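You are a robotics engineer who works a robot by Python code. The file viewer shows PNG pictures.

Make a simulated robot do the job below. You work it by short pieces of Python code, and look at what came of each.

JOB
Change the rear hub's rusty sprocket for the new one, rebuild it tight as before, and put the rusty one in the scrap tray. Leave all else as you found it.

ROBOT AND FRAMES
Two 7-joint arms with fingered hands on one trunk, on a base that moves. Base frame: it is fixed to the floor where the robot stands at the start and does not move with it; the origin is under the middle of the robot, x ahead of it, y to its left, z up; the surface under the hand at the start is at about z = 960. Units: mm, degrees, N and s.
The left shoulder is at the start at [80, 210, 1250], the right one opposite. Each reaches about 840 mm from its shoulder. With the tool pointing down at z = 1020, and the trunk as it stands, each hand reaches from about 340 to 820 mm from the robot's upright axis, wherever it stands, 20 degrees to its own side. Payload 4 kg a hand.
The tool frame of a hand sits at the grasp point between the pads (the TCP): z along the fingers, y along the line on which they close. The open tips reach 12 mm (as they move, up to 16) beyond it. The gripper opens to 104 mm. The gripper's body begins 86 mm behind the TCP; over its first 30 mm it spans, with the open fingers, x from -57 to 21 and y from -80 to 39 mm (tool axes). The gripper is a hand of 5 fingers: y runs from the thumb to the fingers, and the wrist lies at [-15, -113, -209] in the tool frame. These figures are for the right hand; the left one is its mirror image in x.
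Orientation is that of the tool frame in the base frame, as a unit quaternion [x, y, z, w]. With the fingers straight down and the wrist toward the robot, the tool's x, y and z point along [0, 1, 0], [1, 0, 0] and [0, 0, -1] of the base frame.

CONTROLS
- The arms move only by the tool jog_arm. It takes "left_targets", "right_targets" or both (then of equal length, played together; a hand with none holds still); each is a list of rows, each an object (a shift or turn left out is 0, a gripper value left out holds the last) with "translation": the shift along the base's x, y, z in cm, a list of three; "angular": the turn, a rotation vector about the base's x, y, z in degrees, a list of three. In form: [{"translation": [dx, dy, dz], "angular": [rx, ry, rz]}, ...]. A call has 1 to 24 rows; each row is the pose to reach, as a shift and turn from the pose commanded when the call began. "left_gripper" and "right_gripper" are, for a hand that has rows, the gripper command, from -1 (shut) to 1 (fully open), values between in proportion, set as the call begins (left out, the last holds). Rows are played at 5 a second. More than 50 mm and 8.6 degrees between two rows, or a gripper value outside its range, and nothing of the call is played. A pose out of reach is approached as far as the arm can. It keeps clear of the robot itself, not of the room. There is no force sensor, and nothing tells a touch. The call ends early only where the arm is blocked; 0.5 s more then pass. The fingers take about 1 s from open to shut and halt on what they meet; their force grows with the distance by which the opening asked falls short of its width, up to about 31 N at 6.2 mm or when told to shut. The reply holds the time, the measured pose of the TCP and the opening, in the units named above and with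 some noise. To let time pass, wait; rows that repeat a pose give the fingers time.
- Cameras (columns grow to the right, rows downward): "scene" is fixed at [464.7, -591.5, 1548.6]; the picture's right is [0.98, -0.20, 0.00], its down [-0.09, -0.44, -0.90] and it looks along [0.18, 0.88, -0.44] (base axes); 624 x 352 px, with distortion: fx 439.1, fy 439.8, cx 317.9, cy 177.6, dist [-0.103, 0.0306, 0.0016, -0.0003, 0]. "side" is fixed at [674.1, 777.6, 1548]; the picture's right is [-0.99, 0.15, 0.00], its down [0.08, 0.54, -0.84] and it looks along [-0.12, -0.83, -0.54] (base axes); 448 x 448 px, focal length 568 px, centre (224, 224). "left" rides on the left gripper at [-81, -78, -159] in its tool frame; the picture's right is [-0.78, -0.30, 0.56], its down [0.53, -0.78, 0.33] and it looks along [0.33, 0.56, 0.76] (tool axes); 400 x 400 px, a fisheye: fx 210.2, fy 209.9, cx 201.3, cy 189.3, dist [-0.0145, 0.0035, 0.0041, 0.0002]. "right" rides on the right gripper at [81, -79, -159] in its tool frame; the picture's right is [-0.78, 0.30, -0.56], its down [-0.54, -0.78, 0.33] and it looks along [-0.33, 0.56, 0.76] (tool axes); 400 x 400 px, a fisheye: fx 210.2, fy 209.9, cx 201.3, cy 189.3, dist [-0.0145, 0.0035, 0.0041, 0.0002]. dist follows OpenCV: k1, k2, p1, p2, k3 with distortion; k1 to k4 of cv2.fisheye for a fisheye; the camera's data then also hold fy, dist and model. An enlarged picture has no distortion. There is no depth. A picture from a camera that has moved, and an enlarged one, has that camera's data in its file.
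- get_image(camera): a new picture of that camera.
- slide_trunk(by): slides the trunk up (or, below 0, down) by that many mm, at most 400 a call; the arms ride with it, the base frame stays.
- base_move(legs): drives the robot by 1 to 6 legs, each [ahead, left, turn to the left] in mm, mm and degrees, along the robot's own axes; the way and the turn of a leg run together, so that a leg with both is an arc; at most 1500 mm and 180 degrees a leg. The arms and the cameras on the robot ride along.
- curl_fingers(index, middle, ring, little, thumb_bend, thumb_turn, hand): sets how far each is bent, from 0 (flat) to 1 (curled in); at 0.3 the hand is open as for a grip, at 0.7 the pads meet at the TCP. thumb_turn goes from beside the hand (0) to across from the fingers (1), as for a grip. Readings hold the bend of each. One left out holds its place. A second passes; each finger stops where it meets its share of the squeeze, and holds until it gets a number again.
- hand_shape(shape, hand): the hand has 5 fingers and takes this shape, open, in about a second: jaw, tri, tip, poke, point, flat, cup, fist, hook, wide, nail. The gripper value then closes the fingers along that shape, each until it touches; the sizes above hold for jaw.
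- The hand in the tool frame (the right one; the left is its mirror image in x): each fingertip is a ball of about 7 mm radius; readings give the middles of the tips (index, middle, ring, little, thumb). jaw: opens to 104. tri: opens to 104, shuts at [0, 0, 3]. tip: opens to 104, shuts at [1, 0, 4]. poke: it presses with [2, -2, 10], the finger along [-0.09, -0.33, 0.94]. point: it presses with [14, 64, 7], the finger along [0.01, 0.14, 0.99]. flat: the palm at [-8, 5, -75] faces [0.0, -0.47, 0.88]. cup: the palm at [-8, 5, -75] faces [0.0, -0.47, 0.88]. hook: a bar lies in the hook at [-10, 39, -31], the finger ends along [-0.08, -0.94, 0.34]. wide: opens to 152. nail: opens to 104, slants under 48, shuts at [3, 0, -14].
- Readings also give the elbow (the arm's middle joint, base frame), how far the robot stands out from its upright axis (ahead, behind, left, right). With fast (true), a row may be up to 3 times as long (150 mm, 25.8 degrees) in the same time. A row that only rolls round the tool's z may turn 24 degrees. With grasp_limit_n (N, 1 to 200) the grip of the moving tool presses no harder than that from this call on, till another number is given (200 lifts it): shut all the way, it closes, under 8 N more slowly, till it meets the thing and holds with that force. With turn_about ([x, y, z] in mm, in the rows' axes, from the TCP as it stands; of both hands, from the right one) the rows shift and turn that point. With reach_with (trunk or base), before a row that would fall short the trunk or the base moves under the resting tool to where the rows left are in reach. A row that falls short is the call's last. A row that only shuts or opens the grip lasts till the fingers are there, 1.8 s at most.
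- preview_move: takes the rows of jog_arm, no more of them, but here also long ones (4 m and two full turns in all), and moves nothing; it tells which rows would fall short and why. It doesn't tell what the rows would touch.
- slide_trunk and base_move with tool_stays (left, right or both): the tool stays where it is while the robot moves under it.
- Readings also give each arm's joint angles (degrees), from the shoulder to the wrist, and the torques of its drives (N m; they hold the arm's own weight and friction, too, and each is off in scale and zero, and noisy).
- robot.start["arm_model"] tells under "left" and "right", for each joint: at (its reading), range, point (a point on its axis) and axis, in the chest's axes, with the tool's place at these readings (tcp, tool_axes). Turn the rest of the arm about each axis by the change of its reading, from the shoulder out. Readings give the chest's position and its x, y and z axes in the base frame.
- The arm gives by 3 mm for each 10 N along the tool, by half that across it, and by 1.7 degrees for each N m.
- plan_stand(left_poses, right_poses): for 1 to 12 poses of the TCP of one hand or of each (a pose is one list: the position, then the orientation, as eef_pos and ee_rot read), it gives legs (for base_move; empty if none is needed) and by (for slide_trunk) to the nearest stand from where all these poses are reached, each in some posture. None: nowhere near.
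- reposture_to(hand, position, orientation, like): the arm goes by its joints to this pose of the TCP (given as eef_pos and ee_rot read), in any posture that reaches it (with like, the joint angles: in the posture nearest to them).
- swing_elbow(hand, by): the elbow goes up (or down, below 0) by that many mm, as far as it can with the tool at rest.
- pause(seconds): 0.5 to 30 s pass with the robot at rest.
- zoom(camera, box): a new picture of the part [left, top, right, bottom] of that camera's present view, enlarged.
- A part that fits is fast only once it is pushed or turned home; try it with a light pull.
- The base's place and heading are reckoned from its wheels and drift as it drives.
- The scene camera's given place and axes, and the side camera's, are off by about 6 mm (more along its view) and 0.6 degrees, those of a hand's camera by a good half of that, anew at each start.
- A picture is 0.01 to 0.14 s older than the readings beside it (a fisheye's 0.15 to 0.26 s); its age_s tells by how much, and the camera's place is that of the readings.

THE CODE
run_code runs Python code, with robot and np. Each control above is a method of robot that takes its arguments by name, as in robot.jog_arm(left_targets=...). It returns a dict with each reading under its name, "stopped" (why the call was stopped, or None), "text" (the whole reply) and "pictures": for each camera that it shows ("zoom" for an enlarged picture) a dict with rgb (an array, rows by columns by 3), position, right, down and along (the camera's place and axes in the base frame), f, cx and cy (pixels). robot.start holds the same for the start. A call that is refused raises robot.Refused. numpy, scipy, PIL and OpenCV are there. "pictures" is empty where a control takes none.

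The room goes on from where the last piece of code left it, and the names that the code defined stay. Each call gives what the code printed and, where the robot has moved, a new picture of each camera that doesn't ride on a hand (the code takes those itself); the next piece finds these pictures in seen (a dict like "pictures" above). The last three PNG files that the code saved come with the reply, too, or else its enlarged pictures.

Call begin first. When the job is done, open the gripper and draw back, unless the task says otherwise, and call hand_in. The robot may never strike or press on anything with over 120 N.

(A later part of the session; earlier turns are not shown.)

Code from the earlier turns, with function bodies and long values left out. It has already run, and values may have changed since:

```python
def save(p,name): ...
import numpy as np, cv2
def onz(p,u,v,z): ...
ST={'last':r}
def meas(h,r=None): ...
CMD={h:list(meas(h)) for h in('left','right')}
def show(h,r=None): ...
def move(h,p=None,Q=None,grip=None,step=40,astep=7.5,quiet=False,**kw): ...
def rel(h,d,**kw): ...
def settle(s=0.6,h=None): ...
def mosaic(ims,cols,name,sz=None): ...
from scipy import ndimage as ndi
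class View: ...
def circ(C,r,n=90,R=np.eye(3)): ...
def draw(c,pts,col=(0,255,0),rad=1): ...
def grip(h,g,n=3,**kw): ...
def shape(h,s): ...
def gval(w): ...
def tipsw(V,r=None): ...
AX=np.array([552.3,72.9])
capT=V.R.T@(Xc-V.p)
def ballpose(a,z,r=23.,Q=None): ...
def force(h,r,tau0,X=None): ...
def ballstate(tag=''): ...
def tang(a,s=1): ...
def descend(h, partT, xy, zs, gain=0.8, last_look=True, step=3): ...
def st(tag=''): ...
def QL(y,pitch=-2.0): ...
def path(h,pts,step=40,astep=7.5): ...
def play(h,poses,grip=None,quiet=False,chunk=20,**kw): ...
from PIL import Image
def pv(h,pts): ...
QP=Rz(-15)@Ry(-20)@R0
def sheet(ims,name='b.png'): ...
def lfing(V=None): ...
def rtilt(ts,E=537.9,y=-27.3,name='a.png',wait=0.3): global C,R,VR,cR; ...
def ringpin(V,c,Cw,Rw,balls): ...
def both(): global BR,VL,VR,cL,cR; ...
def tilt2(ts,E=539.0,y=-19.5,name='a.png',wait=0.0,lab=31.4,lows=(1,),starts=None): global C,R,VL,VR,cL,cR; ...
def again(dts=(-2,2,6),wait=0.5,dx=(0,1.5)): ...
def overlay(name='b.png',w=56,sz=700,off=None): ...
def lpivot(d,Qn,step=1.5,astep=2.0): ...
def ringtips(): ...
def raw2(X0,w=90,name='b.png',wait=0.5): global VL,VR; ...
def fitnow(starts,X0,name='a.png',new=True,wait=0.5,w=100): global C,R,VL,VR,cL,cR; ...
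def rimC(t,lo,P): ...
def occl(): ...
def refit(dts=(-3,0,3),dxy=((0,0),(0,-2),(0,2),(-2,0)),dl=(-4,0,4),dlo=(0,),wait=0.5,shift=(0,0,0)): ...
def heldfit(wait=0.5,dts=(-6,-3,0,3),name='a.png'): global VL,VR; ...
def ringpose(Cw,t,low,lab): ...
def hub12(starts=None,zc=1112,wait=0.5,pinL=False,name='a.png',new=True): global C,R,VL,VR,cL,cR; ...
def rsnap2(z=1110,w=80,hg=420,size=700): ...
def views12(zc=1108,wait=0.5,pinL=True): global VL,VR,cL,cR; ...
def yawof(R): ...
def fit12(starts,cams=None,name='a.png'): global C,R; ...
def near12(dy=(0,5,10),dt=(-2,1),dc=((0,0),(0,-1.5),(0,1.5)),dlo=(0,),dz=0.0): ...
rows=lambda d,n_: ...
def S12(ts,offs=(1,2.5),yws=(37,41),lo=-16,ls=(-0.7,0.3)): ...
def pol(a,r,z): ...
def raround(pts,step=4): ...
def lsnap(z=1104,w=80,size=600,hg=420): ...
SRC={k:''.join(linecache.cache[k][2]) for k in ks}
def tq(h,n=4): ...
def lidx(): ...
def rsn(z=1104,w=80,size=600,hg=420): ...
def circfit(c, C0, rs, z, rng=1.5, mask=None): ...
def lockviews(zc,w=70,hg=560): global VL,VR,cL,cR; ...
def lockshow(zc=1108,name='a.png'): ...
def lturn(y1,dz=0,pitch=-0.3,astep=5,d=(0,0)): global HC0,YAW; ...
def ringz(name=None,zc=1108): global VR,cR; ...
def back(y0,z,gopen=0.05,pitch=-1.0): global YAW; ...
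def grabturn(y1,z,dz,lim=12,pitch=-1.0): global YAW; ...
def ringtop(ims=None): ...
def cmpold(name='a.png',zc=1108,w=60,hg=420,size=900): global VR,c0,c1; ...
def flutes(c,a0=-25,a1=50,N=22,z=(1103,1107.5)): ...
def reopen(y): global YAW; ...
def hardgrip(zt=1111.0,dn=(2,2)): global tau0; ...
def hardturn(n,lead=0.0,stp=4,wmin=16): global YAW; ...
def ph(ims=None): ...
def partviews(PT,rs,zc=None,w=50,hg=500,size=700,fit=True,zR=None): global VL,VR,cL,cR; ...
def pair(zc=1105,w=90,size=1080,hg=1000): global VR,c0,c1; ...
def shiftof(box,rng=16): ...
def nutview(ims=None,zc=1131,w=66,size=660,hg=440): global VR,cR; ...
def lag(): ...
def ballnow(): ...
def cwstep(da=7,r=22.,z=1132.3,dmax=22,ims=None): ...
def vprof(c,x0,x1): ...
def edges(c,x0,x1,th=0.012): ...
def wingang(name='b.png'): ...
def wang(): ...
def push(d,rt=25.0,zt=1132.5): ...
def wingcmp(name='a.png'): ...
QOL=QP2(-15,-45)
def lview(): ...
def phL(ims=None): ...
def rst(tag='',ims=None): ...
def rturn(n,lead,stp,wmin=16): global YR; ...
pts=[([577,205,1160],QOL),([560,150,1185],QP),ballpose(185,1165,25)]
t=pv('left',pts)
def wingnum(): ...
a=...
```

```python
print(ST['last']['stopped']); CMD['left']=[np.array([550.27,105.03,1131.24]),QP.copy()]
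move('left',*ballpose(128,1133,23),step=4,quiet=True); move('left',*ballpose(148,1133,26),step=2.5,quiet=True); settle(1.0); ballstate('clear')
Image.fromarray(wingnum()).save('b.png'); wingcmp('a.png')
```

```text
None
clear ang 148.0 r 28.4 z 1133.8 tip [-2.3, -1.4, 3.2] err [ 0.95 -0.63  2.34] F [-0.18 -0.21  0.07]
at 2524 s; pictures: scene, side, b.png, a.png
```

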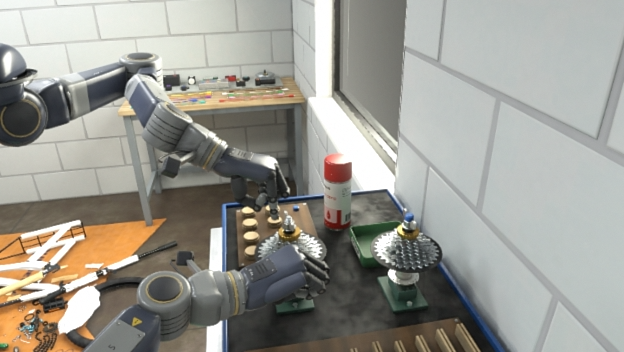

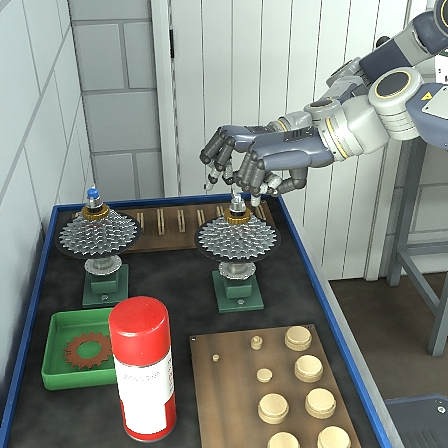

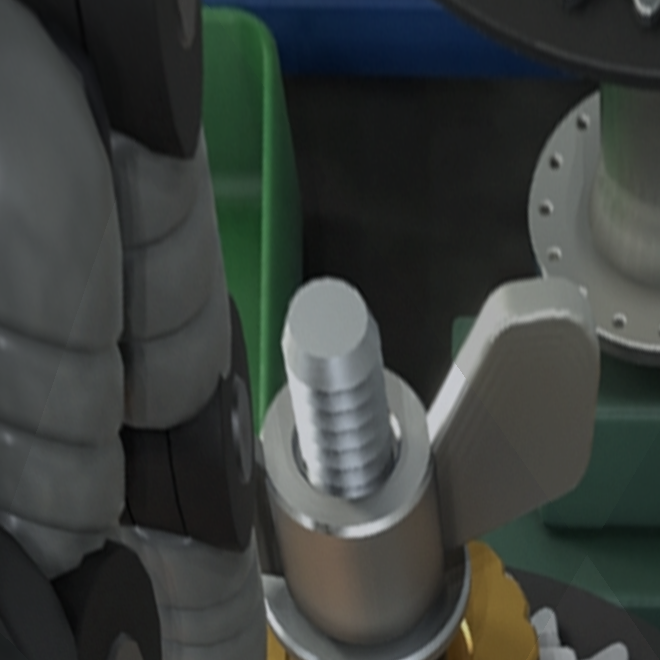

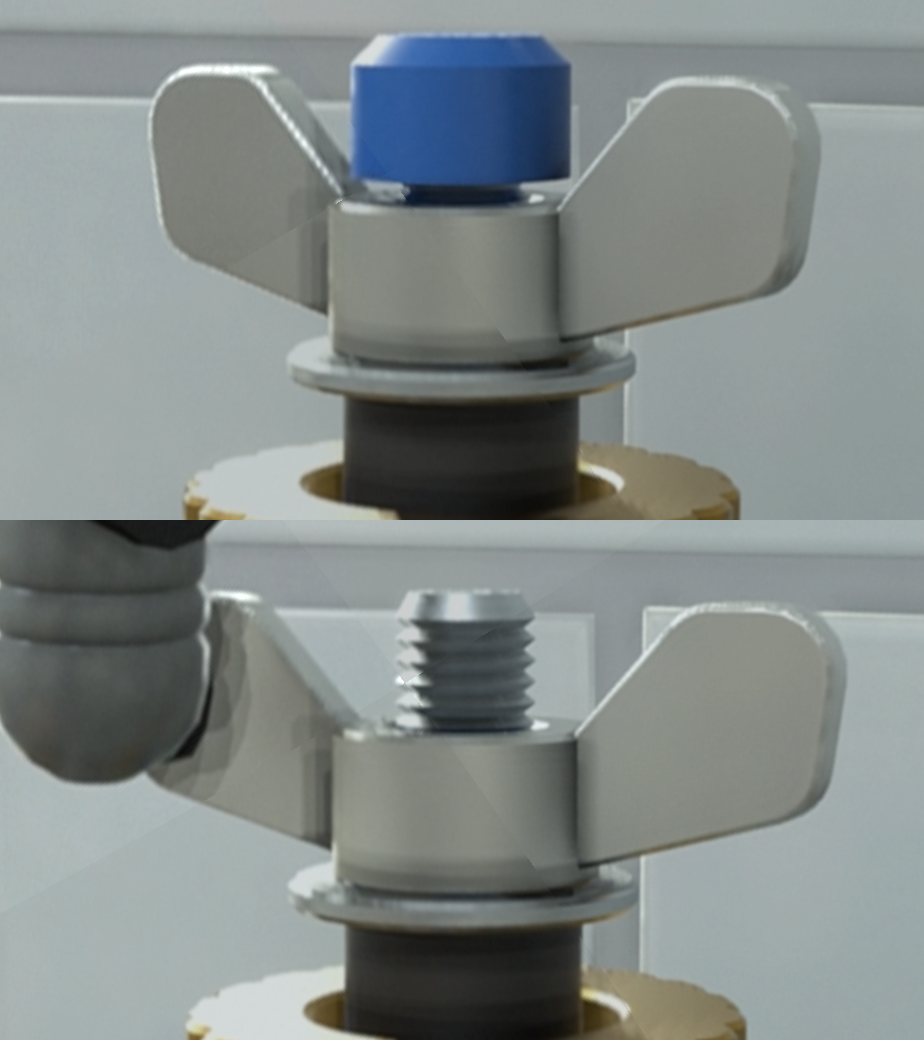

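```python
move('left',*ballpose(127,1132.3,25),step=2.0,quiet=True); tau0=np.array(ST['last']['left_joint torques']); a,_=ballstate('near')
def wingdeg():
    Tt=wingnum(); g=ndi.gaussian_filter(Tt.astype(float).mean(2),1.5); return Tt
ims=[]
for k in range(14):
    a,X=ballnow(); rel('left',[2.2 if k<5 else 1.3,0.25,0],step=1.3,quiet=True)
    a,X=ballnow(); F=force('left',ST['last'],tau0); rr=np.hypot(*(X[:2]-AX)); e=meas('left')[0]-CMD['left'][0]
    print('ang %.1f r %.1f z %.1f'%(a,rr,X[2]),'tip',ST['last']['left_fingertips'][0],'err',e.round(1),'F',F,'M %.2f'%(F@tang(a)*rr/1000))
    if rr>28 or -F[0]>30 or (k>3 and a<114) or np.linalg.norm(e)>12: break
Image.fromarray(wingnum()).save('b.png'); wingcmp('a.png')
```

```text
near ang 127.9 r 27.0 z 1131.5 tip [-2.3, -1.4, 3.2] err [ 1.45 -0.52  0.74] F [-0. -0. -0.]
ang 125.0 r 26.5 z 1131.5 tip [-2.3, -1.4, 3.2] err [ 0.6 -0.4  0.7] F [ 0.19 -0.11  0.05] M -0.00
ang 123.8 r 23.2 z 1132.2 tip [-2.9, -0.5, 3.9] err [-0.2 -2.2  1.7] F [-0.81 -0.42 -0.29] M 0.02
ang 126.6 r 22.8 z 1133.2 tip [-4.0, -2.8, 2.4] err [-0.2 -3.1  2.1] F [-3.62 -0.05  1.  ] M 0.07
ang 125.5 r 22.7 z 1132.9 tip [-4.0, -2.8, 2.4] err [-2.  -3.1  1.8] F [-9.21  1.17  1.15] M 0.15
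ang 121.4 r 24.3 z 1132.5 tip [-3.2, -3.8, 1.6] err [-2.7 -2.3  1. ] F [-14.41   1.87   5.15] M 0.27
ang 120.0 r 24.3 z 1132.1 tip [-2.7, -3.0, 2.0] err [-4.5 -2.4  0.7] F [-16.34   1.91   3.87] M 0.32
ang 119.3 r 23.9 z 1134.8 tip [-2.7, -3.9, 1.4] err [-4.3 -3.2  3.1] F [-18.17   1.86   6.17] M 0.36
ang 122.1 r 23.0 z 1133.3 tip [-3.4, -3.2, 2.4] err [-6.9 -3.8  2.3] F [-22.9    3.41   5.63] M 0.40
ang 122.5 r 23.1 z 1133.2 tip [-3.4, -3.2, 2.4] err [-8.4 -4.1  2.2] F [-23.98   3.93   6.43] M 0.42
ang 114.3 r 22.6 z 1133.1 tip [-3.4, -3.2, 2.4] err [-6.6 -3.2  2.1] F [-21.36   2.61   4.15] M 0.42
ang 114.9 r 21.4 z 1132.9 tip [-3.4, -3.2, 2.4] err [-7.6 -4.7  1.9] F [-24.48   4.45   6.41] M 0.43
ang 109.8 r 21.3 z 1132.4 tip [-3.4, -3.2, 2.4] err [-7.1 -4.3  1.4] F [-24.88   3.26   5.49] M 0.47
at 2534 s; pictures: scene, side, b.png, a.png
```

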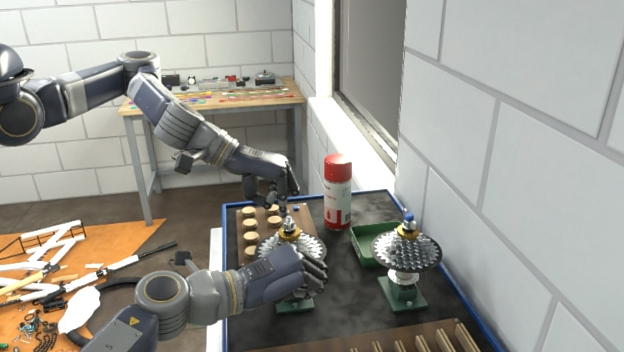

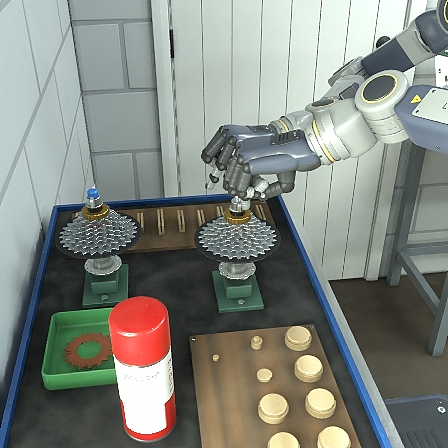

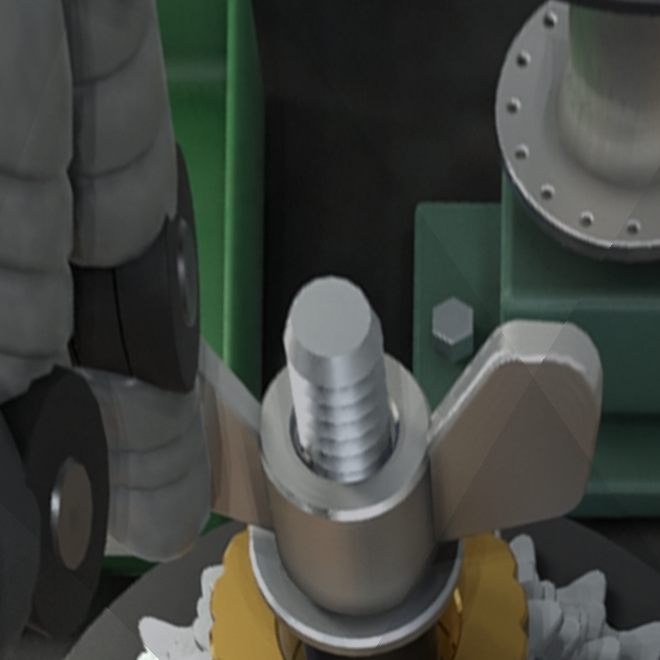

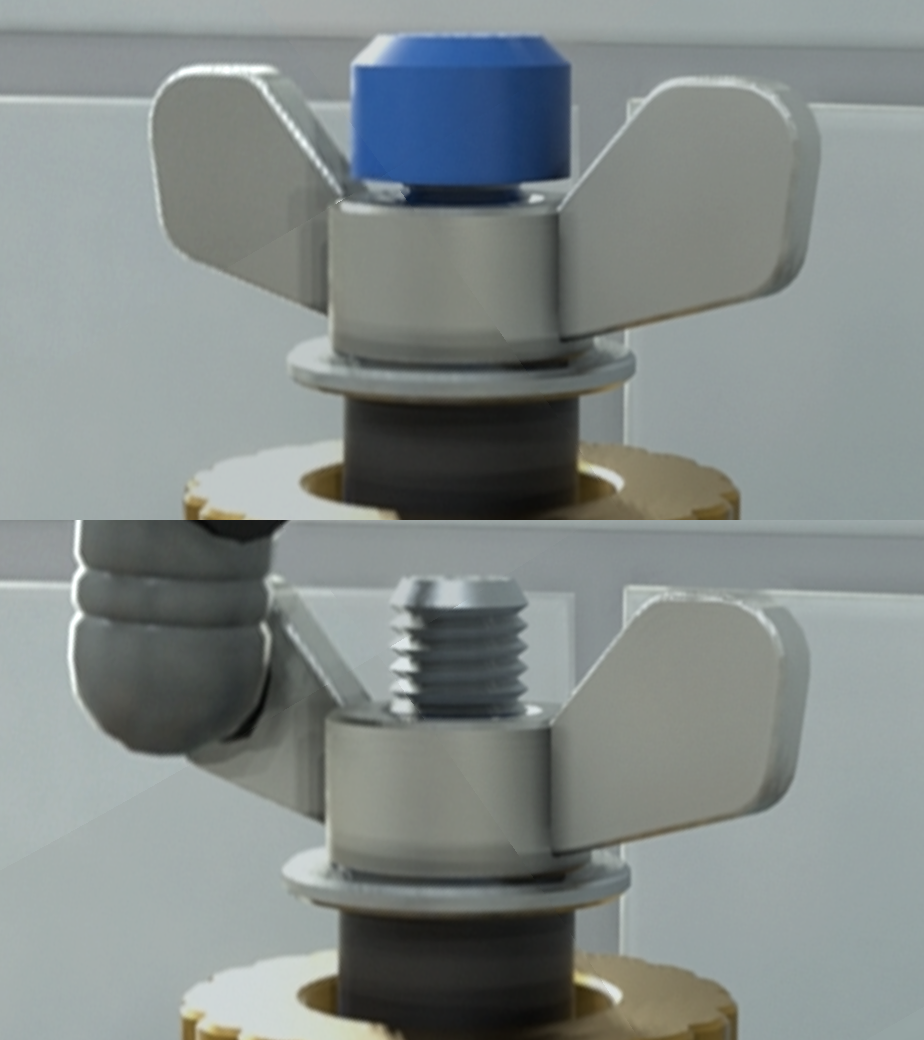

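```python
move('left',*ballpose(118,1133,23),step=3,quiet=True); move('left',*ballpose(140,1133,26),step=2.5,quiet=True); settle(0.5); ballstate('clear')
rel('left',[0,0,45],step=6,quiet=True); move('left',[545,110,1195],QL(-10,-1),step=15,quiet=True); shape('left','tri'); grip('left',-0.3,4,grasp_limit_n=15)
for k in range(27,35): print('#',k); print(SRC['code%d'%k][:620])
CXY=np.array([609.5,379.5]); Qc=QL(-10,-1)
print(pv('left',[([570,300,1195],Qc),([608,381,1195],Qc),([608,381,980],Qc)]))
```

```text
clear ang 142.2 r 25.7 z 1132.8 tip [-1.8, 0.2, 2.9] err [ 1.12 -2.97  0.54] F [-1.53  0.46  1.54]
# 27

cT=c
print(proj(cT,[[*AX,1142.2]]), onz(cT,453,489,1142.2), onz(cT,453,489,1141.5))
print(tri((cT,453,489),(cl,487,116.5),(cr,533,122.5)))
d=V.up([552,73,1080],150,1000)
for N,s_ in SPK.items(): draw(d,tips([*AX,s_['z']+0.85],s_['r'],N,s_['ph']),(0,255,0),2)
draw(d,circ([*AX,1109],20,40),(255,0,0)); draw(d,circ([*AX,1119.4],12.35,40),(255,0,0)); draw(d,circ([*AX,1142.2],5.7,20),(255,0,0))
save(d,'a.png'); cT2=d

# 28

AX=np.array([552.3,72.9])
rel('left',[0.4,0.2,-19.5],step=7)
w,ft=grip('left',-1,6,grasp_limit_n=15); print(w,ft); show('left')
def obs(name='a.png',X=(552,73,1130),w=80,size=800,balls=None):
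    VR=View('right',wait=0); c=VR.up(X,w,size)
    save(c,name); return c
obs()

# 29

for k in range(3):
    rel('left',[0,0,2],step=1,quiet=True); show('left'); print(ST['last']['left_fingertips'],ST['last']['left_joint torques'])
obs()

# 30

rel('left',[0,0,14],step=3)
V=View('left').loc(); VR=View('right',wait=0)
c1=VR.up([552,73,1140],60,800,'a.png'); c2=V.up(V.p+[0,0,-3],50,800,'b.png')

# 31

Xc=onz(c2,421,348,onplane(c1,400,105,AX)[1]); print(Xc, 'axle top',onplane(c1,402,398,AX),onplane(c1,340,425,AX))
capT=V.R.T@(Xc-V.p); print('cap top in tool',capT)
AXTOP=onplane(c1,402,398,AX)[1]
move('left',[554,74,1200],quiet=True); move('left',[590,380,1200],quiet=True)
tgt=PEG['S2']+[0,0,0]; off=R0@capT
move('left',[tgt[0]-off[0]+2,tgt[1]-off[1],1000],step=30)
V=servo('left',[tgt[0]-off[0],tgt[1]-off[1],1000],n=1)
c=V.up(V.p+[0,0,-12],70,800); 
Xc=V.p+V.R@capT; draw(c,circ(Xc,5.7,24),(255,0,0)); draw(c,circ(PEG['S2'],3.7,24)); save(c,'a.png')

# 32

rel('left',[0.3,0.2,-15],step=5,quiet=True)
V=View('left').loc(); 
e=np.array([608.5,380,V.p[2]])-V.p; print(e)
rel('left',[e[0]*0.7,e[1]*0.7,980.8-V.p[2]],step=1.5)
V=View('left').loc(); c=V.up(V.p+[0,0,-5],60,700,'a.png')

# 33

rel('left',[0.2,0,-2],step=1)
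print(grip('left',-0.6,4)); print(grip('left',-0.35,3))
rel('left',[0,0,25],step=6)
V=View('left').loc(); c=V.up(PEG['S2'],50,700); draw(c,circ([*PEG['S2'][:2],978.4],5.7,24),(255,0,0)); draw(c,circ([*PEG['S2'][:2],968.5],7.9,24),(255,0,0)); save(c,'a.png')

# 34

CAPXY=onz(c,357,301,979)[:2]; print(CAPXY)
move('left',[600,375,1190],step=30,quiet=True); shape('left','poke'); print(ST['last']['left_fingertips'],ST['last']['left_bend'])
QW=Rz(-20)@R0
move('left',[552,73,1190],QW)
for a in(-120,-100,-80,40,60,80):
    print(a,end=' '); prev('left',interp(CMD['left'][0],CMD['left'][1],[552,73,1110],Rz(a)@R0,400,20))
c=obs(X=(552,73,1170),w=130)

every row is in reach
at 2544 s; pictures: scene, side
```

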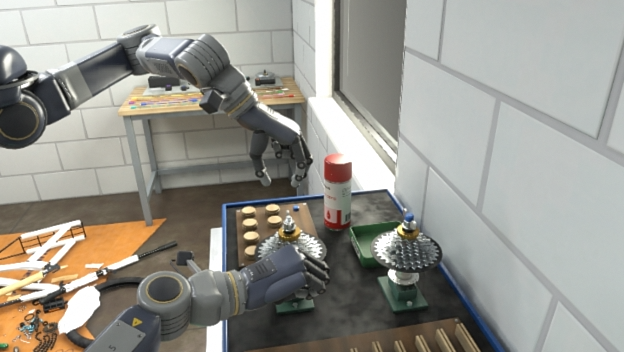

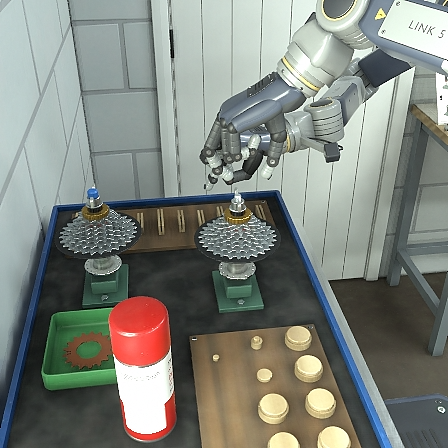

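```python
Qc=QL(0,-1)
move('left',[590,381,1195],Qc,step=30,quiet=True); move('left',[609,381.5,1040],step=22,quiet=True); move('left',[609,381.5,1008],step=10,quiet=True); show('left')
V1=View('left').loc(); c1=V1.up([*CXY,975],45,600)
move('left',None,QL(25,-1),quiet=True); V2=View('left').loc(); c2=V2.up([*CXY,975],45,600); 
for cc in (c1,c2): draw(cc,circ([*CXY,978.6],5.7,24),(255,0,0),1); draw(cc,circ([*CXY,968.7],7.9,24),(255,0,0),1)
sheet([c1['rgb'],c2['rgb']],'a.png'); move('left',None,Qc,quiet=True); print(capT)
```

```text
left t 2550.2 pos [ 609.6  379.3 1007.9] err [ 0.6 -2.2 -0.1] roterr [ 0.08 -0.05  0.32] w 35.0 J [61.2, 74.4, -93.0, 71.9, 65.2, -45.5, 17.2] stop None
left loc ['p1', 'p3', 'p4'] shift [ 0.67 -0.36  0.31  0.04 -0.05  0.04] res 0.7987275859141786 tcp [ 609.45  378.98 1008.94]
left loc ['p3', 'p4'] shift [ 0.92  0.06  0.45  0.   -0.05  0.06] res 0.5552516936114837 tcp [ 609.51  379.11 1009.52]
[-0.67  1.15 -2.12]
at 2554 s; pictures: scene, side, a.png
```

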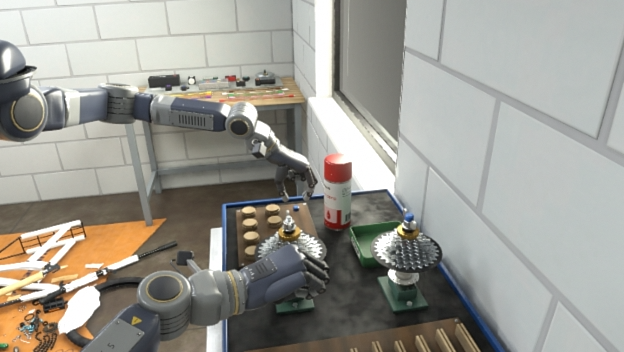

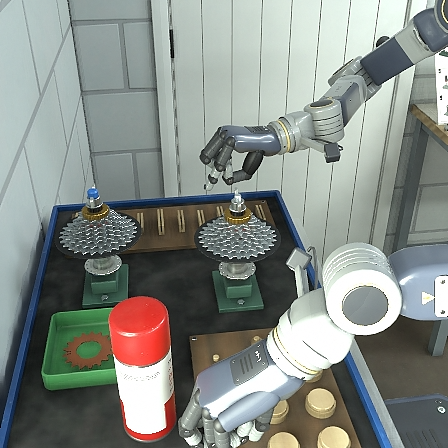

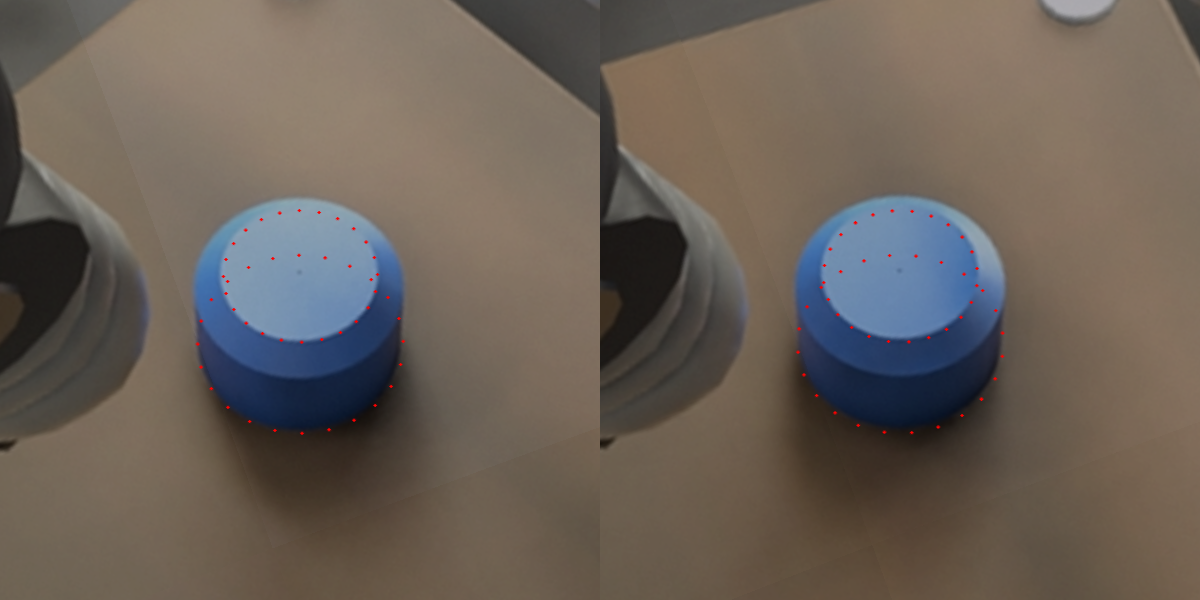

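```python
CXY=np.array([609.6,379.6]); pt=np.array([0.3,0.0,0])
V=descend('left',pt,CXY,[990,982],step=3)
e=np.array([*CXY,979.6])-(V.p+V.R@pt); tau0=np.array(ST['last']['left_joint torques']); rel('left',e*[0.6,0.6,1],step=1,quiet=True); V=View('left').loc(); print(np.array([*CXY,979.6])-(V.p+V.R@pt)); st('down')
ims=[V.up([*CXY,976],55,500)['rgb']]
grip('left',-1,7,grasp_limit_n=10); st('closed')
V=View('left').loc(); ims.append(V.up([*CXY,976],55,500)['rgb'])
rel('left',[0,0,4],step=1,quiet=True); V=View('left').loc(); ims.append(V.up([*CXY,976],55,500)['rgb']); st('up'); mosaic(ims,3,'a.png')
```

```text
at [ 609.74  379.08 1008.67] n 3 e [ -0.14   0.52 -18.67]
 at [609.72 379.29 990.12] n 3 e [-0.12  0.31 -8.12]
 end [610.02 379.99 982.18] off [0.42 0.39] cmd-true [-1.23  2.48 -0.97]
left loc ['p1', 'p3', 'p4'] shift [ 0.92 -0.51  1.11  0.01 -0.08 -0.01] res 1.1202401480007298 tcp [609.3  379.58 980.62]
[ 0.3  -0.28 -1.02]
down pos [608.7 379.7 979.6] err [ 0.16 -2.24  0.97] rot [ 0.16 -0.13  0.16] w 35.2 [[-7.8, 24.7, 3.9], [8.7, 25.0, 4.0], [-0.6, -26.4, 2.4]] F [-0.96  0.04  2.96] t7 -0.01
closed pos [609.  378.6 982.1] err [ 0.46 -3.34  3.47] rot [ 0.16 -0.3   0.16] w 4.5 [[-8.7, 4.8, 3.7], [10.1, 9.5, 3.3], [1.1, -13.1, 2.3]] F [-2.38 -1.44  4.98] t7 -0.04
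left loc ['p1', 'p3'] shift [ 0.75 -0.48 -0.05 -0.02 -0.02 -0.01] res 0.08374424895903516 tcp [609.11 378.66 981.11]
left loc ['p1', 'p3'] shift [ 0.44 -0.54  0.48 -0.03 -0.01 -0.03] res 0.09207082412978664 tcp [608.82 378.61 984.7 ]
up pos [608.6 378.3 984.9] err [ 0.06 -3.64  2.27] rot [ 0.16 -0.3   0.16] w 3.8 [[-8.1, 2.3, 3.1], [9.3, 8.3, 4.1], [-1.1, -11.3, 3.1]] F [-2.16 -1.65  4.14] t7 -0.06
at 2566 s; pictures: scene, side, a.png
```

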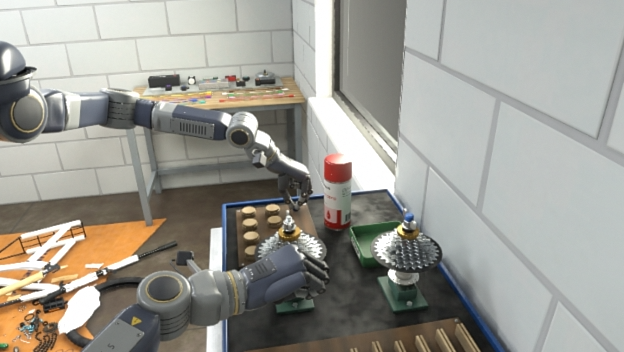

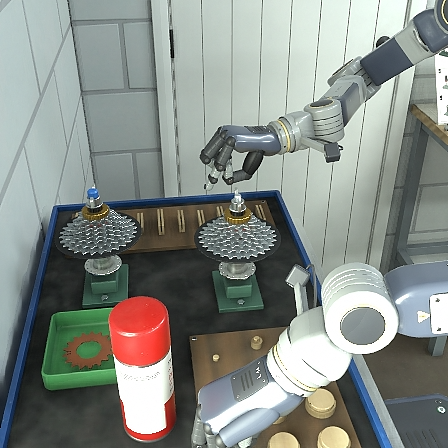

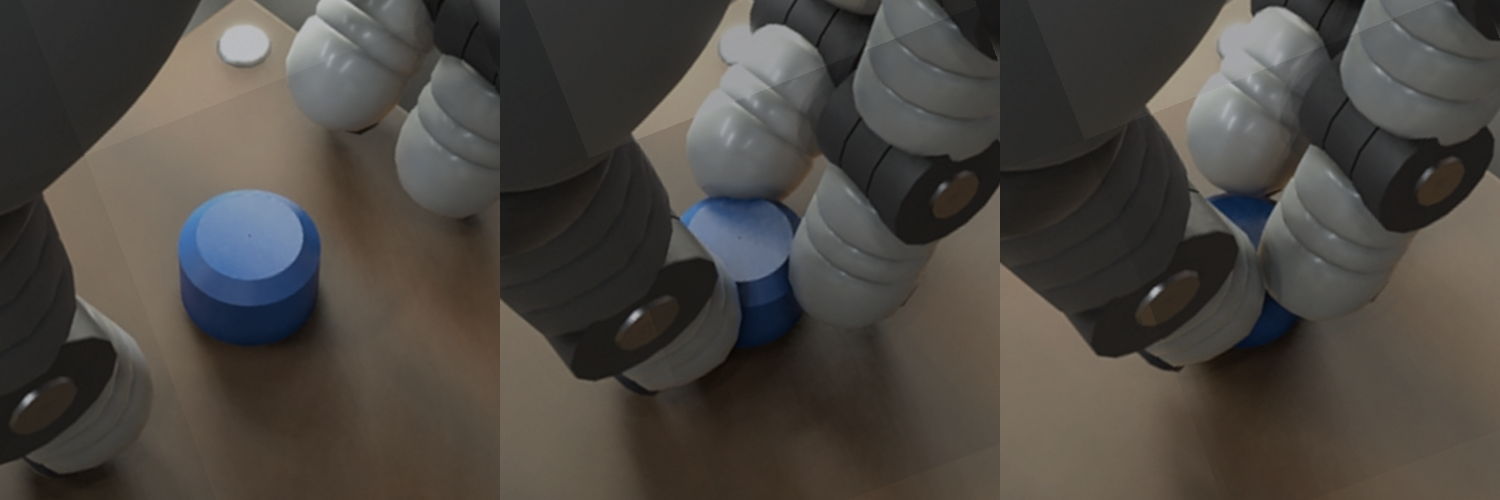

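```python
grip('left',-0.3,4); rel('left',[0,0,28],step=5,quiet=True)
r=shape('left','nail'); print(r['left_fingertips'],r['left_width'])
for w in (27,18,14,8):
    ww,T=grip('left',gval(w),4,grasp_limit_n=5); print(w,ww,T[[0,1,4]].tolist())
grip('left',gval(27),4)
V=View('left').loc(); c=V.up(V.p+[0,0,-5],80,700); c2=V.up([*CXY,975],45,700); draw(c2,circ([*CXY,978.6],5.7,24),(255,0,0),1); sheet([c['rgb'],c2['rgb']],'a.png')
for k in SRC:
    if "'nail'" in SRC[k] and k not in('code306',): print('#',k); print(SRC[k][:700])
```

```text
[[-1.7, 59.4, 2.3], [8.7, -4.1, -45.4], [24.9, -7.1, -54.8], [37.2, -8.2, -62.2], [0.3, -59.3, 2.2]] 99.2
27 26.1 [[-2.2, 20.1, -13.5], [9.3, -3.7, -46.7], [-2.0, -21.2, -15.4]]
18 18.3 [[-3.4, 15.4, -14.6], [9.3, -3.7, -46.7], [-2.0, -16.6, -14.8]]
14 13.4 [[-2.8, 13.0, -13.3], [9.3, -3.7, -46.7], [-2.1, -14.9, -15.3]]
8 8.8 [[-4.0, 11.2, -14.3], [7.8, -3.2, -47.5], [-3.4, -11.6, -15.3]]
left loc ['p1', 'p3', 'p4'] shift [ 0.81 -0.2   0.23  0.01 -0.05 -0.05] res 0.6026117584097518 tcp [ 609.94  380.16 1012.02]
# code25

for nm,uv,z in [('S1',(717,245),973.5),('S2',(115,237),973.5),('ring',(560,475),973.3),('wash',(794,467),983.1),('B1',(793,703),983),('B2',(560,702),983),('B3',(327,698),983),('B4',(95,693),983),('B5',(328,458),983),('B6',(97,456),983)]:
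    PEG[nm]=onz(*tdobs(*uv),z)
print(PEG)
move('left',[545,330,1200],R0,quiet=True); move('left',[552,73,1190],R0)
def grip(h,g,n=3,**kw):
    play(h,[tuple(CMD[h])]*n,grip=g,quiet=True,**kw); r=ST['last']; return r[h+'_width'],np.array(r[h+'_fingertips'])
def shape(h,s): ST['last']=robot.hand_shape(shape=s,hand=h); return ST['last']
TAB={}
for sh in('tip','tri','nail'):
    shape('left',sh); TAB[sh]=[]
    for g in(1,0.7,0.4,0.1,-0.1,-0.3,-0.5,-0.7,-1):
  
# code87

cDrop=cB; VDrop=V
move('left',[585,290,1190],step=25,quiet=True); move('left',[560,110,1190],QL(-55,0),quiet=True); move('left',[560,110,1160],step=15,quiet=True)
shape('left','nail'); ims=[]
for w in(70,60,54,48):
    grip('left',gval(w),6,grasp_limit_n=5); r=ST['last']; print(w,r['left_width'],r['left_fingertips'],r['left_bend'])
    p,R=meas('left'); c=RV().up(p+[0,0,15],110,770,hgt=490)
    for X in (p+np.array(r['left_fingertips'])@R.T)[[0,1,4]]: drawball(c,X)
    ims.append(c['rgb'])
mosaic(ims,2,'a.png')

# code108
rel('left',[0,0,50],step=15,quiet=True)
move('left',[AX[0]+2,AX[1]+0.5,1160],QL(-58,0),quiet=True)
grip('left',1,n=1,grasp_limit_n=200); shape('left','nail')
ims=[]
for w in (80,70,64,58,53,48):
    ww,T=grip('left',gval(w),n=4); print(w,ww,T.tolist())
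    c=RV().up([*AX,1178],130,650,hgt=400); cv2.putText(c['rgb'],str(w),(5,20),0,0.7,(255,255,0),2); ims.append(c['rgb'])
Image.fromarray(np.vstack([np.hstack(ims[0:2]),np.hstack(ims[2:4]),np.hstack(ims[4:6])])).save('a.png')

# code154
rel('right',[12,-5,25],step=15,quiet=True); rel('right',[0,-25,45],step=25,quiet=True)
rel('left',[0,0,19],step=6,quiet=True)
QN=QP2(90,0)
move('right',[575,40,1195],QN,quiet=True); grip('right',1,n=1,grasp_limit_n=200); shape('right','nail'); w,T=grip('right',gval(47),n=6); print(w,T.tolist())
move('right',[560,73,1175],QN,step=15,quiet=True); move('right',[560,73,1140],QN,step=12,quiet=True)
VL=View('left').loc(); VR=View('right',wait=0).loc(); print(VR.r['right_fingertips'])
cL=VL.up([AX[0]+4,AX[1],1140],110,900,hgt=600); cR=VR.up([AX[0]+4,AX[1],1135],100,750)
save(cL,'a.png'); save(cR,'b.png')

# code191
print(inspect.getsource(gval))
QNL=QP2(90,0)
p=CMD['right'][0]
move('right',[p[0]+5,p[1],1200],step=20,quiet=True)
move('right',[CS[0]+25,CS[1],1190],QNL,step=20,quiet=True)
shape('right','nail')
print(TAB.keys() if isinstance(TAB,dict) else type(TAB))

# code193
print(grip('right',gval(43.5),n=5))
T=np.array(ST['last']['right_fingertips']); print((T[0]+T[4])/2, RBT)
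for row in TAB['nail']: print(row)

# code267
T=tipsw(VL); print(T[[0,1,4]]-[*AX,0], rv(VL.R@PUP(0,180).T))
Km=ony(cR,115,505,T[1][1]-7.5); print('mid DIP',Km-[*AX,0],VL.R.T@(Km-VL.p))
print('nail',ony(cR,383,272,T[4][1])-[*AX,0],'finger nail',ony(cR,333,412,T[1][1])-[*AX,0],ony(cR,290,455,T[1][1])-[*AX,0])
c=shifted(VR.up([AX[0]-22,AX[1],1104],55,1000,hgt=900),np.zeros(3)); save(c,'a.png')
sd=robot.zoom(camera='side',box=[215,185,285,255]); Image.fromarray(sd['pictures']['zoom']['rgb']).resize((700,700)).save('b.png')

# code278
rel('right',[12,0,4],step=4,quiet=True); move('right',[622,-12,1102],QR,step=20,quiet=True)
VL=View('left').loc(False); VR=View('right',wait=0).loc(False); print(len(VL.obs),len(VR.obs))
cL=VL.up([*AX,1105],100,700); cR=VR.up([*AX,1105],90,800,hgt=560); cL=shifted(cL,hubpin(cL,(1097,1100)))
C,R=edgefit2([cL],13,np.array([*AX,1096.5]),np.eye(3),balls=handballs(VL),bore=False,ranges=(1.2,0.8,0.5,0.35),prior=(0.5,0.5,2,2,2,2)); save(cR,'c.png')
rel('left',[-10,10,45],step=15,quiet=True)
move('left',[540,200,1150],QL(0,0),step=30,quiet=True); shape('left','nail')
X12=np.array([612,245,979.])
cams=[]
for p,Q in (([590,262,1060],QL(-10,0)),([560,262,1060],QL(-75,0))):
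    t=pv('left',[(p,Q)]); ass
at 2579 s; pictures: scene, side, a.png
```

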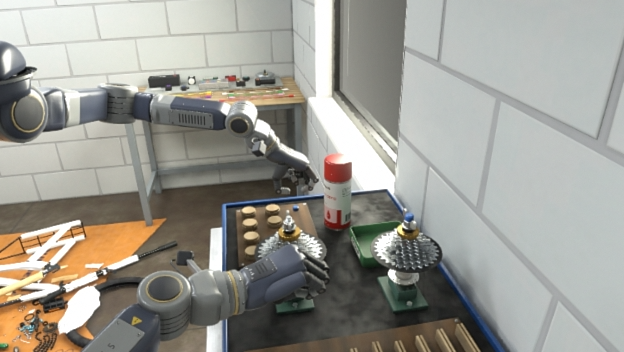

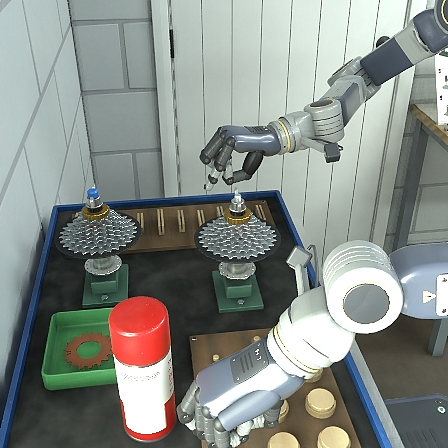

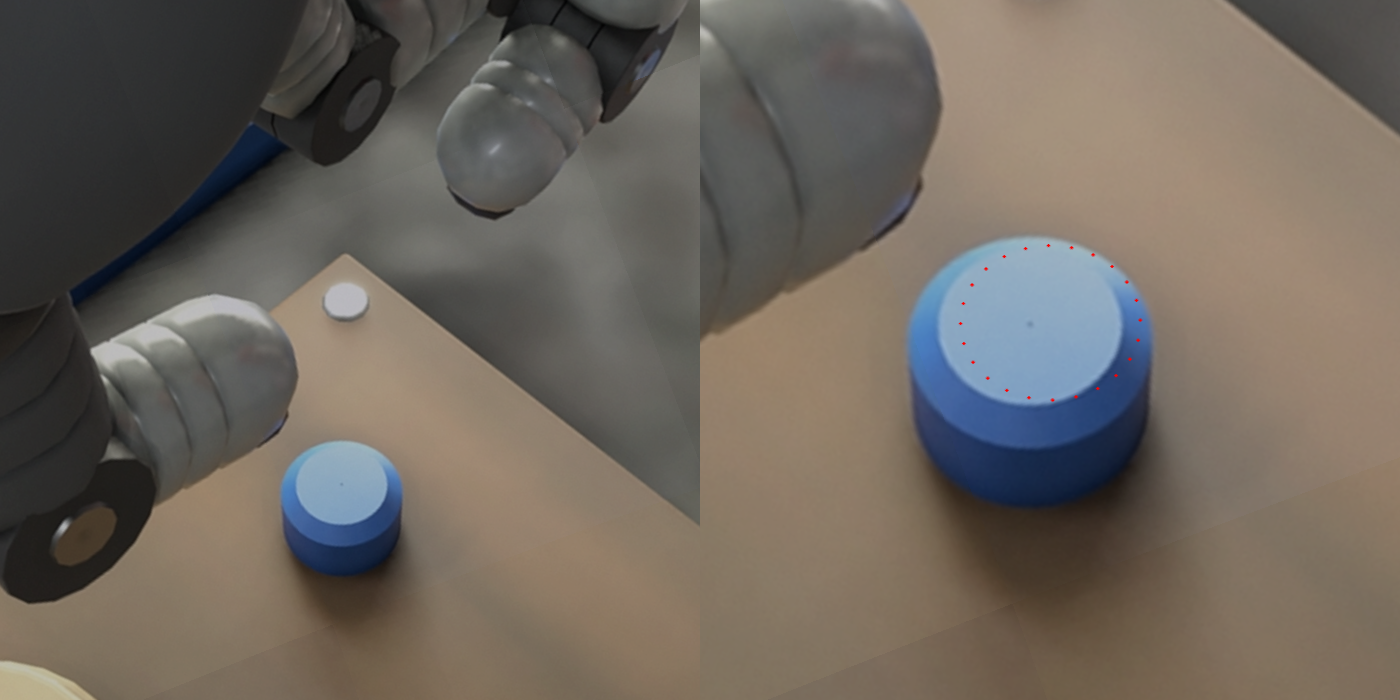

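```python
CXY=onz(c2,330,324,978.6)[:2]; print(CXY)
move('left',[600,381,1190],step=25,quiet=True); move('left',[520,130,1190],QL(-45,0),step=30,quiet=True); move('left',[500,135,1135],QL(-38,0),step=15,quiet=True)
ims=[]; PROF=[]
def prof(tag):
    VL=View('left').loc(False); VR=View('right',wait=0).loc(False); T=tipsw(VL)[[0,4]]; Cc=T.mean(0); c=VR.up(Cc,70,700,hgt=420)
    draw(c,T,(255,0,0),3); cv2.putText(c['rgb'],tag,(5,20),0,0.7,(255,255,0),2); ims.append(c['rgb']); print(tag,VL.r['left_width'],VL.r['left_fingertips'][0],VL.r['left_fingertips'][4],VR.cam()['position'],Cc)
for w in (26,15):
    grip('left',gval(w),4); prof('nail %d'%w)
shape('left','tip')
for w in (26,14):
    grip('left',gval(w),5); prof('tip %d'%w)
sheet(ims,'a.png')
```

```text
[608.58 380.38]
nail 26 26.8 [-2.4, 20.9, -14.1] [-1.9, -21.1, -15.3] [ 398.51  -24.86 1147.26] [ 499.42  130.42 1150.13]
nail 15 15.1 [-2.8, 14.9, -12.6] [-2.3, -15.7, -14.3] [ 398.51  -24.87 1147.26] [ 498.94  130.29 1148.86]
tip 26 25.4 [0.0, 18.6, 4.0] [0.0, -21.2, 2.5] [ 398.51  -24.87 1147.26] [ 499.77  132.78 1132.16]
tip 14 13.3 [0.2, 14.2, 4.4] [-0.2, -14.6, 3.2] [ 398.51  -24.87 1147.26] [ 500.62  132.08 1131.61]
at 2595 s; pictures: scene, side, a.png
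```

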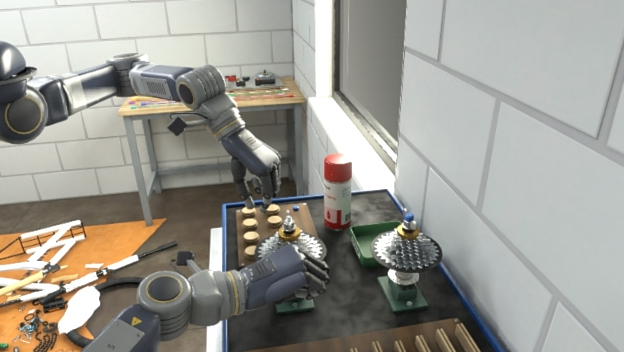

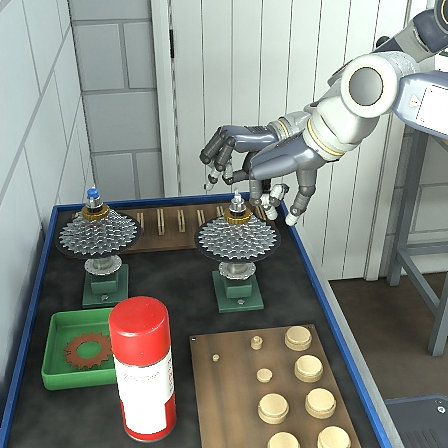

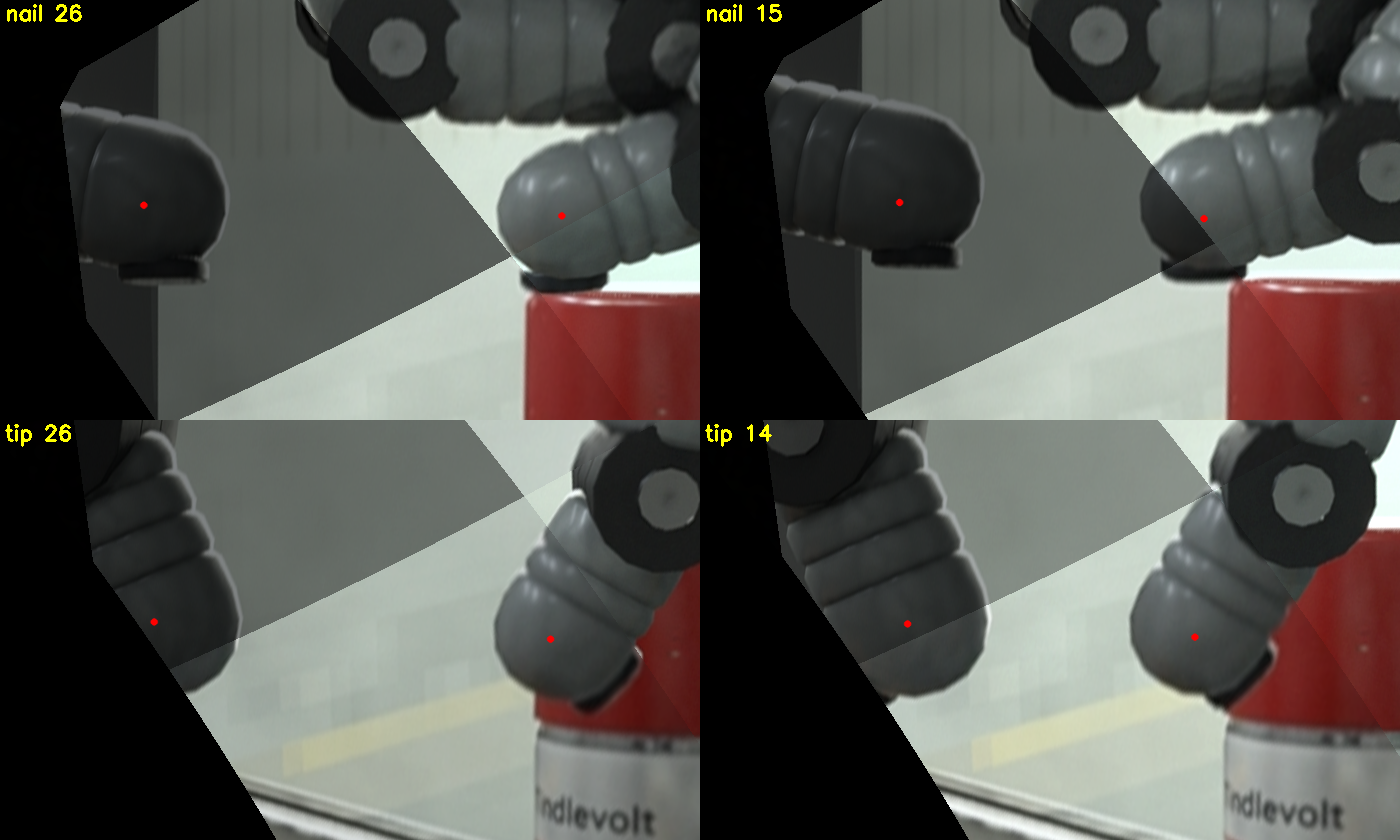

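```python
rel('left',[0,0,45],step=15,quiet=True); shape('left','nail'); w,T=grip('left',gval(27),6,grasp_limit_n=5); print(w,T[[0,1,4]].tolist())
Qc=QL(35,0.0); pt=np.array([-2.3,-0.2,-6.2])
pts=[([585,381,1190],Qc),([608,384,1020],Qc),([608,384,960],Qc)]
t=pv('left',pts); print(t); assert 'every row' in t
move('left',*pts[0],step=30,quiet=True); move('left',[606.5,384.5,1190],quiet=True); move('left',[606.5,384.5,1005],step=22,quiet=True)
V=descend('left',pt,CXY,[990,981],step=3)
c=V.up([*CXY,976],90,800); draw(c,circ([*CXY,978.6],5.7,24),(255,0,0),1); draw(c,tipsw(V)[[0,4]],(0,255,0),2); save(c,'a.png'); print(tipsw(V)-[*CXY,968.5])
```

```text
27.0 [[-2.1, 20.5, -13.4], [8.9, -3.9, -47.0], [-3.1, -21.1, -14.8]]
every row is in reach
 at [ 608.03  381.24 1011.09] n 2 e [  0.55  -0.86 -21.09]
 at [608.37 379.81 991.47] n 1 e [  0.21   0.57 -10.47]
 end [608.29 380.1  980.16] off [-0.29 -0.28] cmd-true [-0.02  2.17 -0.52]
[[ 16.55  11.76  18.85]
 [ -9.73   6.78  52.46]
 [-22.04  18.79  59.76]
 [-29.92  27.43  65.76]
 [-16.95 -12.92  20.26]]
at 2611 s; pictures: scene, side, a.png
```

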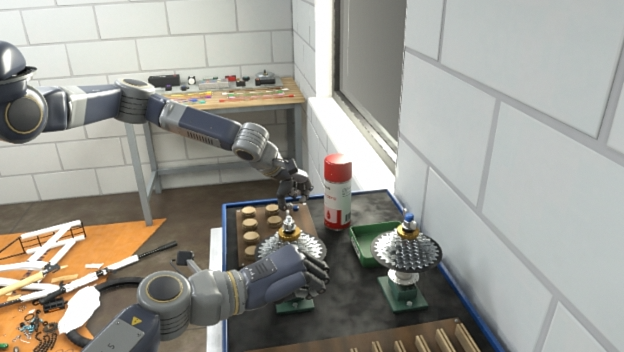

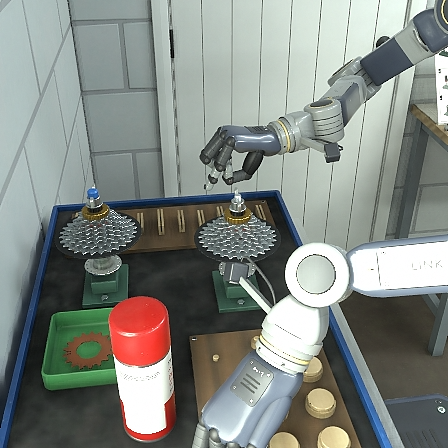

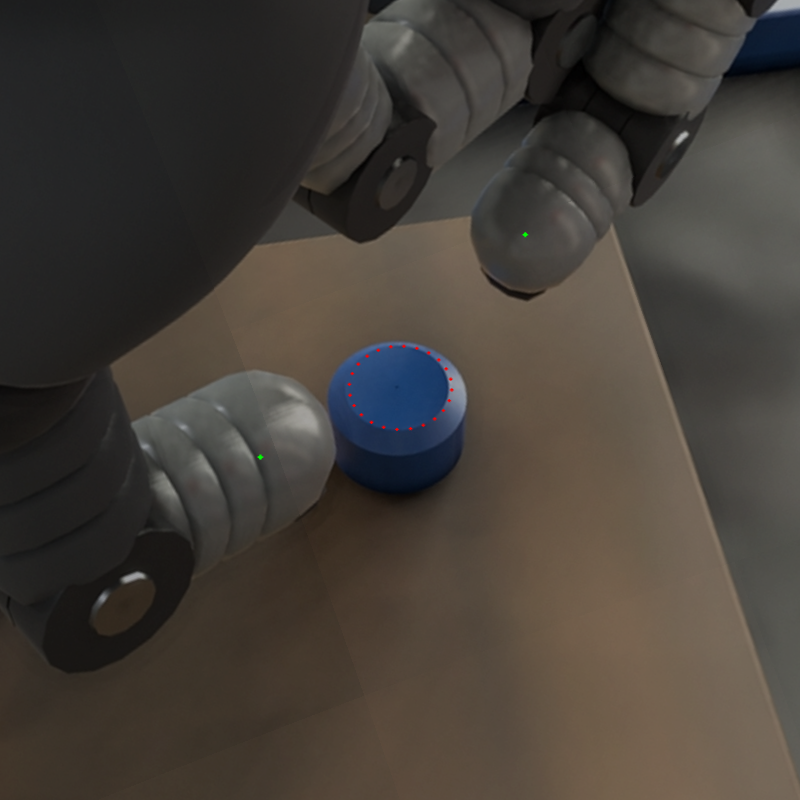

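```python
move('left',None,QL(35,-1.2),quiet=True)
V=descend('left',pt,CXY,[972],step=2); tau0=np.array(ST['last']['left_joint torques'])
e=np.array([*CXY,967.8])-(V.p+V.R@pt); rel('left',e*[0.6,0.6,1],step=1,quiet=True); V=View('left').loc(); print(np.array([*CXY,968.5])-(V.p+V.R@pt)); st('down')
ims=[V.up([*CXY,976],55,500)['rgb']]
grip('left',-1,8,grasp_limit_n=5); st('closed')
V=View('left').loc(); ims.append(V.up([*CXY,976],55,500)['rgb'])
rel('left',[0,0,5],step=1.3,quiet=True); V=View('left').loc(); ims.append(V.up([*CXY,976],55,500)['rgb']); st('up'); mosaic(ims,3,'a.png')
```

```text
at [608.68 380.12 980.17] n 1 e [-0.1   0.26 -8.17]
 end [607.81 379.87 971.64] off [-0.78 -0.51] cmd-true [ 0.27  2.54 -0.18]
left loc ['p3'] shift [ 0.27  0.08 -0.15 -0.   -0.   -0.  ] res 0.03877267470049498 tcp [608.03 383.26 961.85]
[-0.48 -0.81  0.46]
down pos [608.2 383.4 961.9] err [ 0.7  -1.38  0.48] rot [-0.09 -0.1   0.07] w 27.0 [[-2.1, 20.5, -13.4], [8.9, -3.9, -47.0], [-3.1, -21.1, -14.8]] F [ 0.49  0.36 -0.5 ] t7 -0.02
closed pos [608.1 383.1 962.3] err [ 0.6  -1.68  0.88] rot [-0.09 -0.1   0.07] w 9.7 [[-3.5, 11.6, -12.5], [8.7, -2.0, -56.7], [-3.0, -14.5, -15.0]] F [-0.38 -0.05  1.26] t7 -0.04
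left loc ['p3'] shift [ 0.17  0.01 -0.13 -0.   -0.   -0.  ] res 0.022712391475075675 tcp [607.86 382.97 962.17]
left loc ['p3'] shift [-0.14  0.47  0.52  0.    0.02 -0.02] res 0.13720047590632334 tcp [608.82 382.76 967.14]
up pos [609.6 382.1 966.5] err [ 2.1  -2.68  0.08] rot [-0.09 -0.1   0.07] w 9.9 [[-3.5, 11.6, -12.5], [8.7, -2.0, -56.7], [-3.0, -14.5, -15.0]] F [-0.33  0.15  0.16] t7 0.02
at 2620 s; pictures: scene, side, a.png
```

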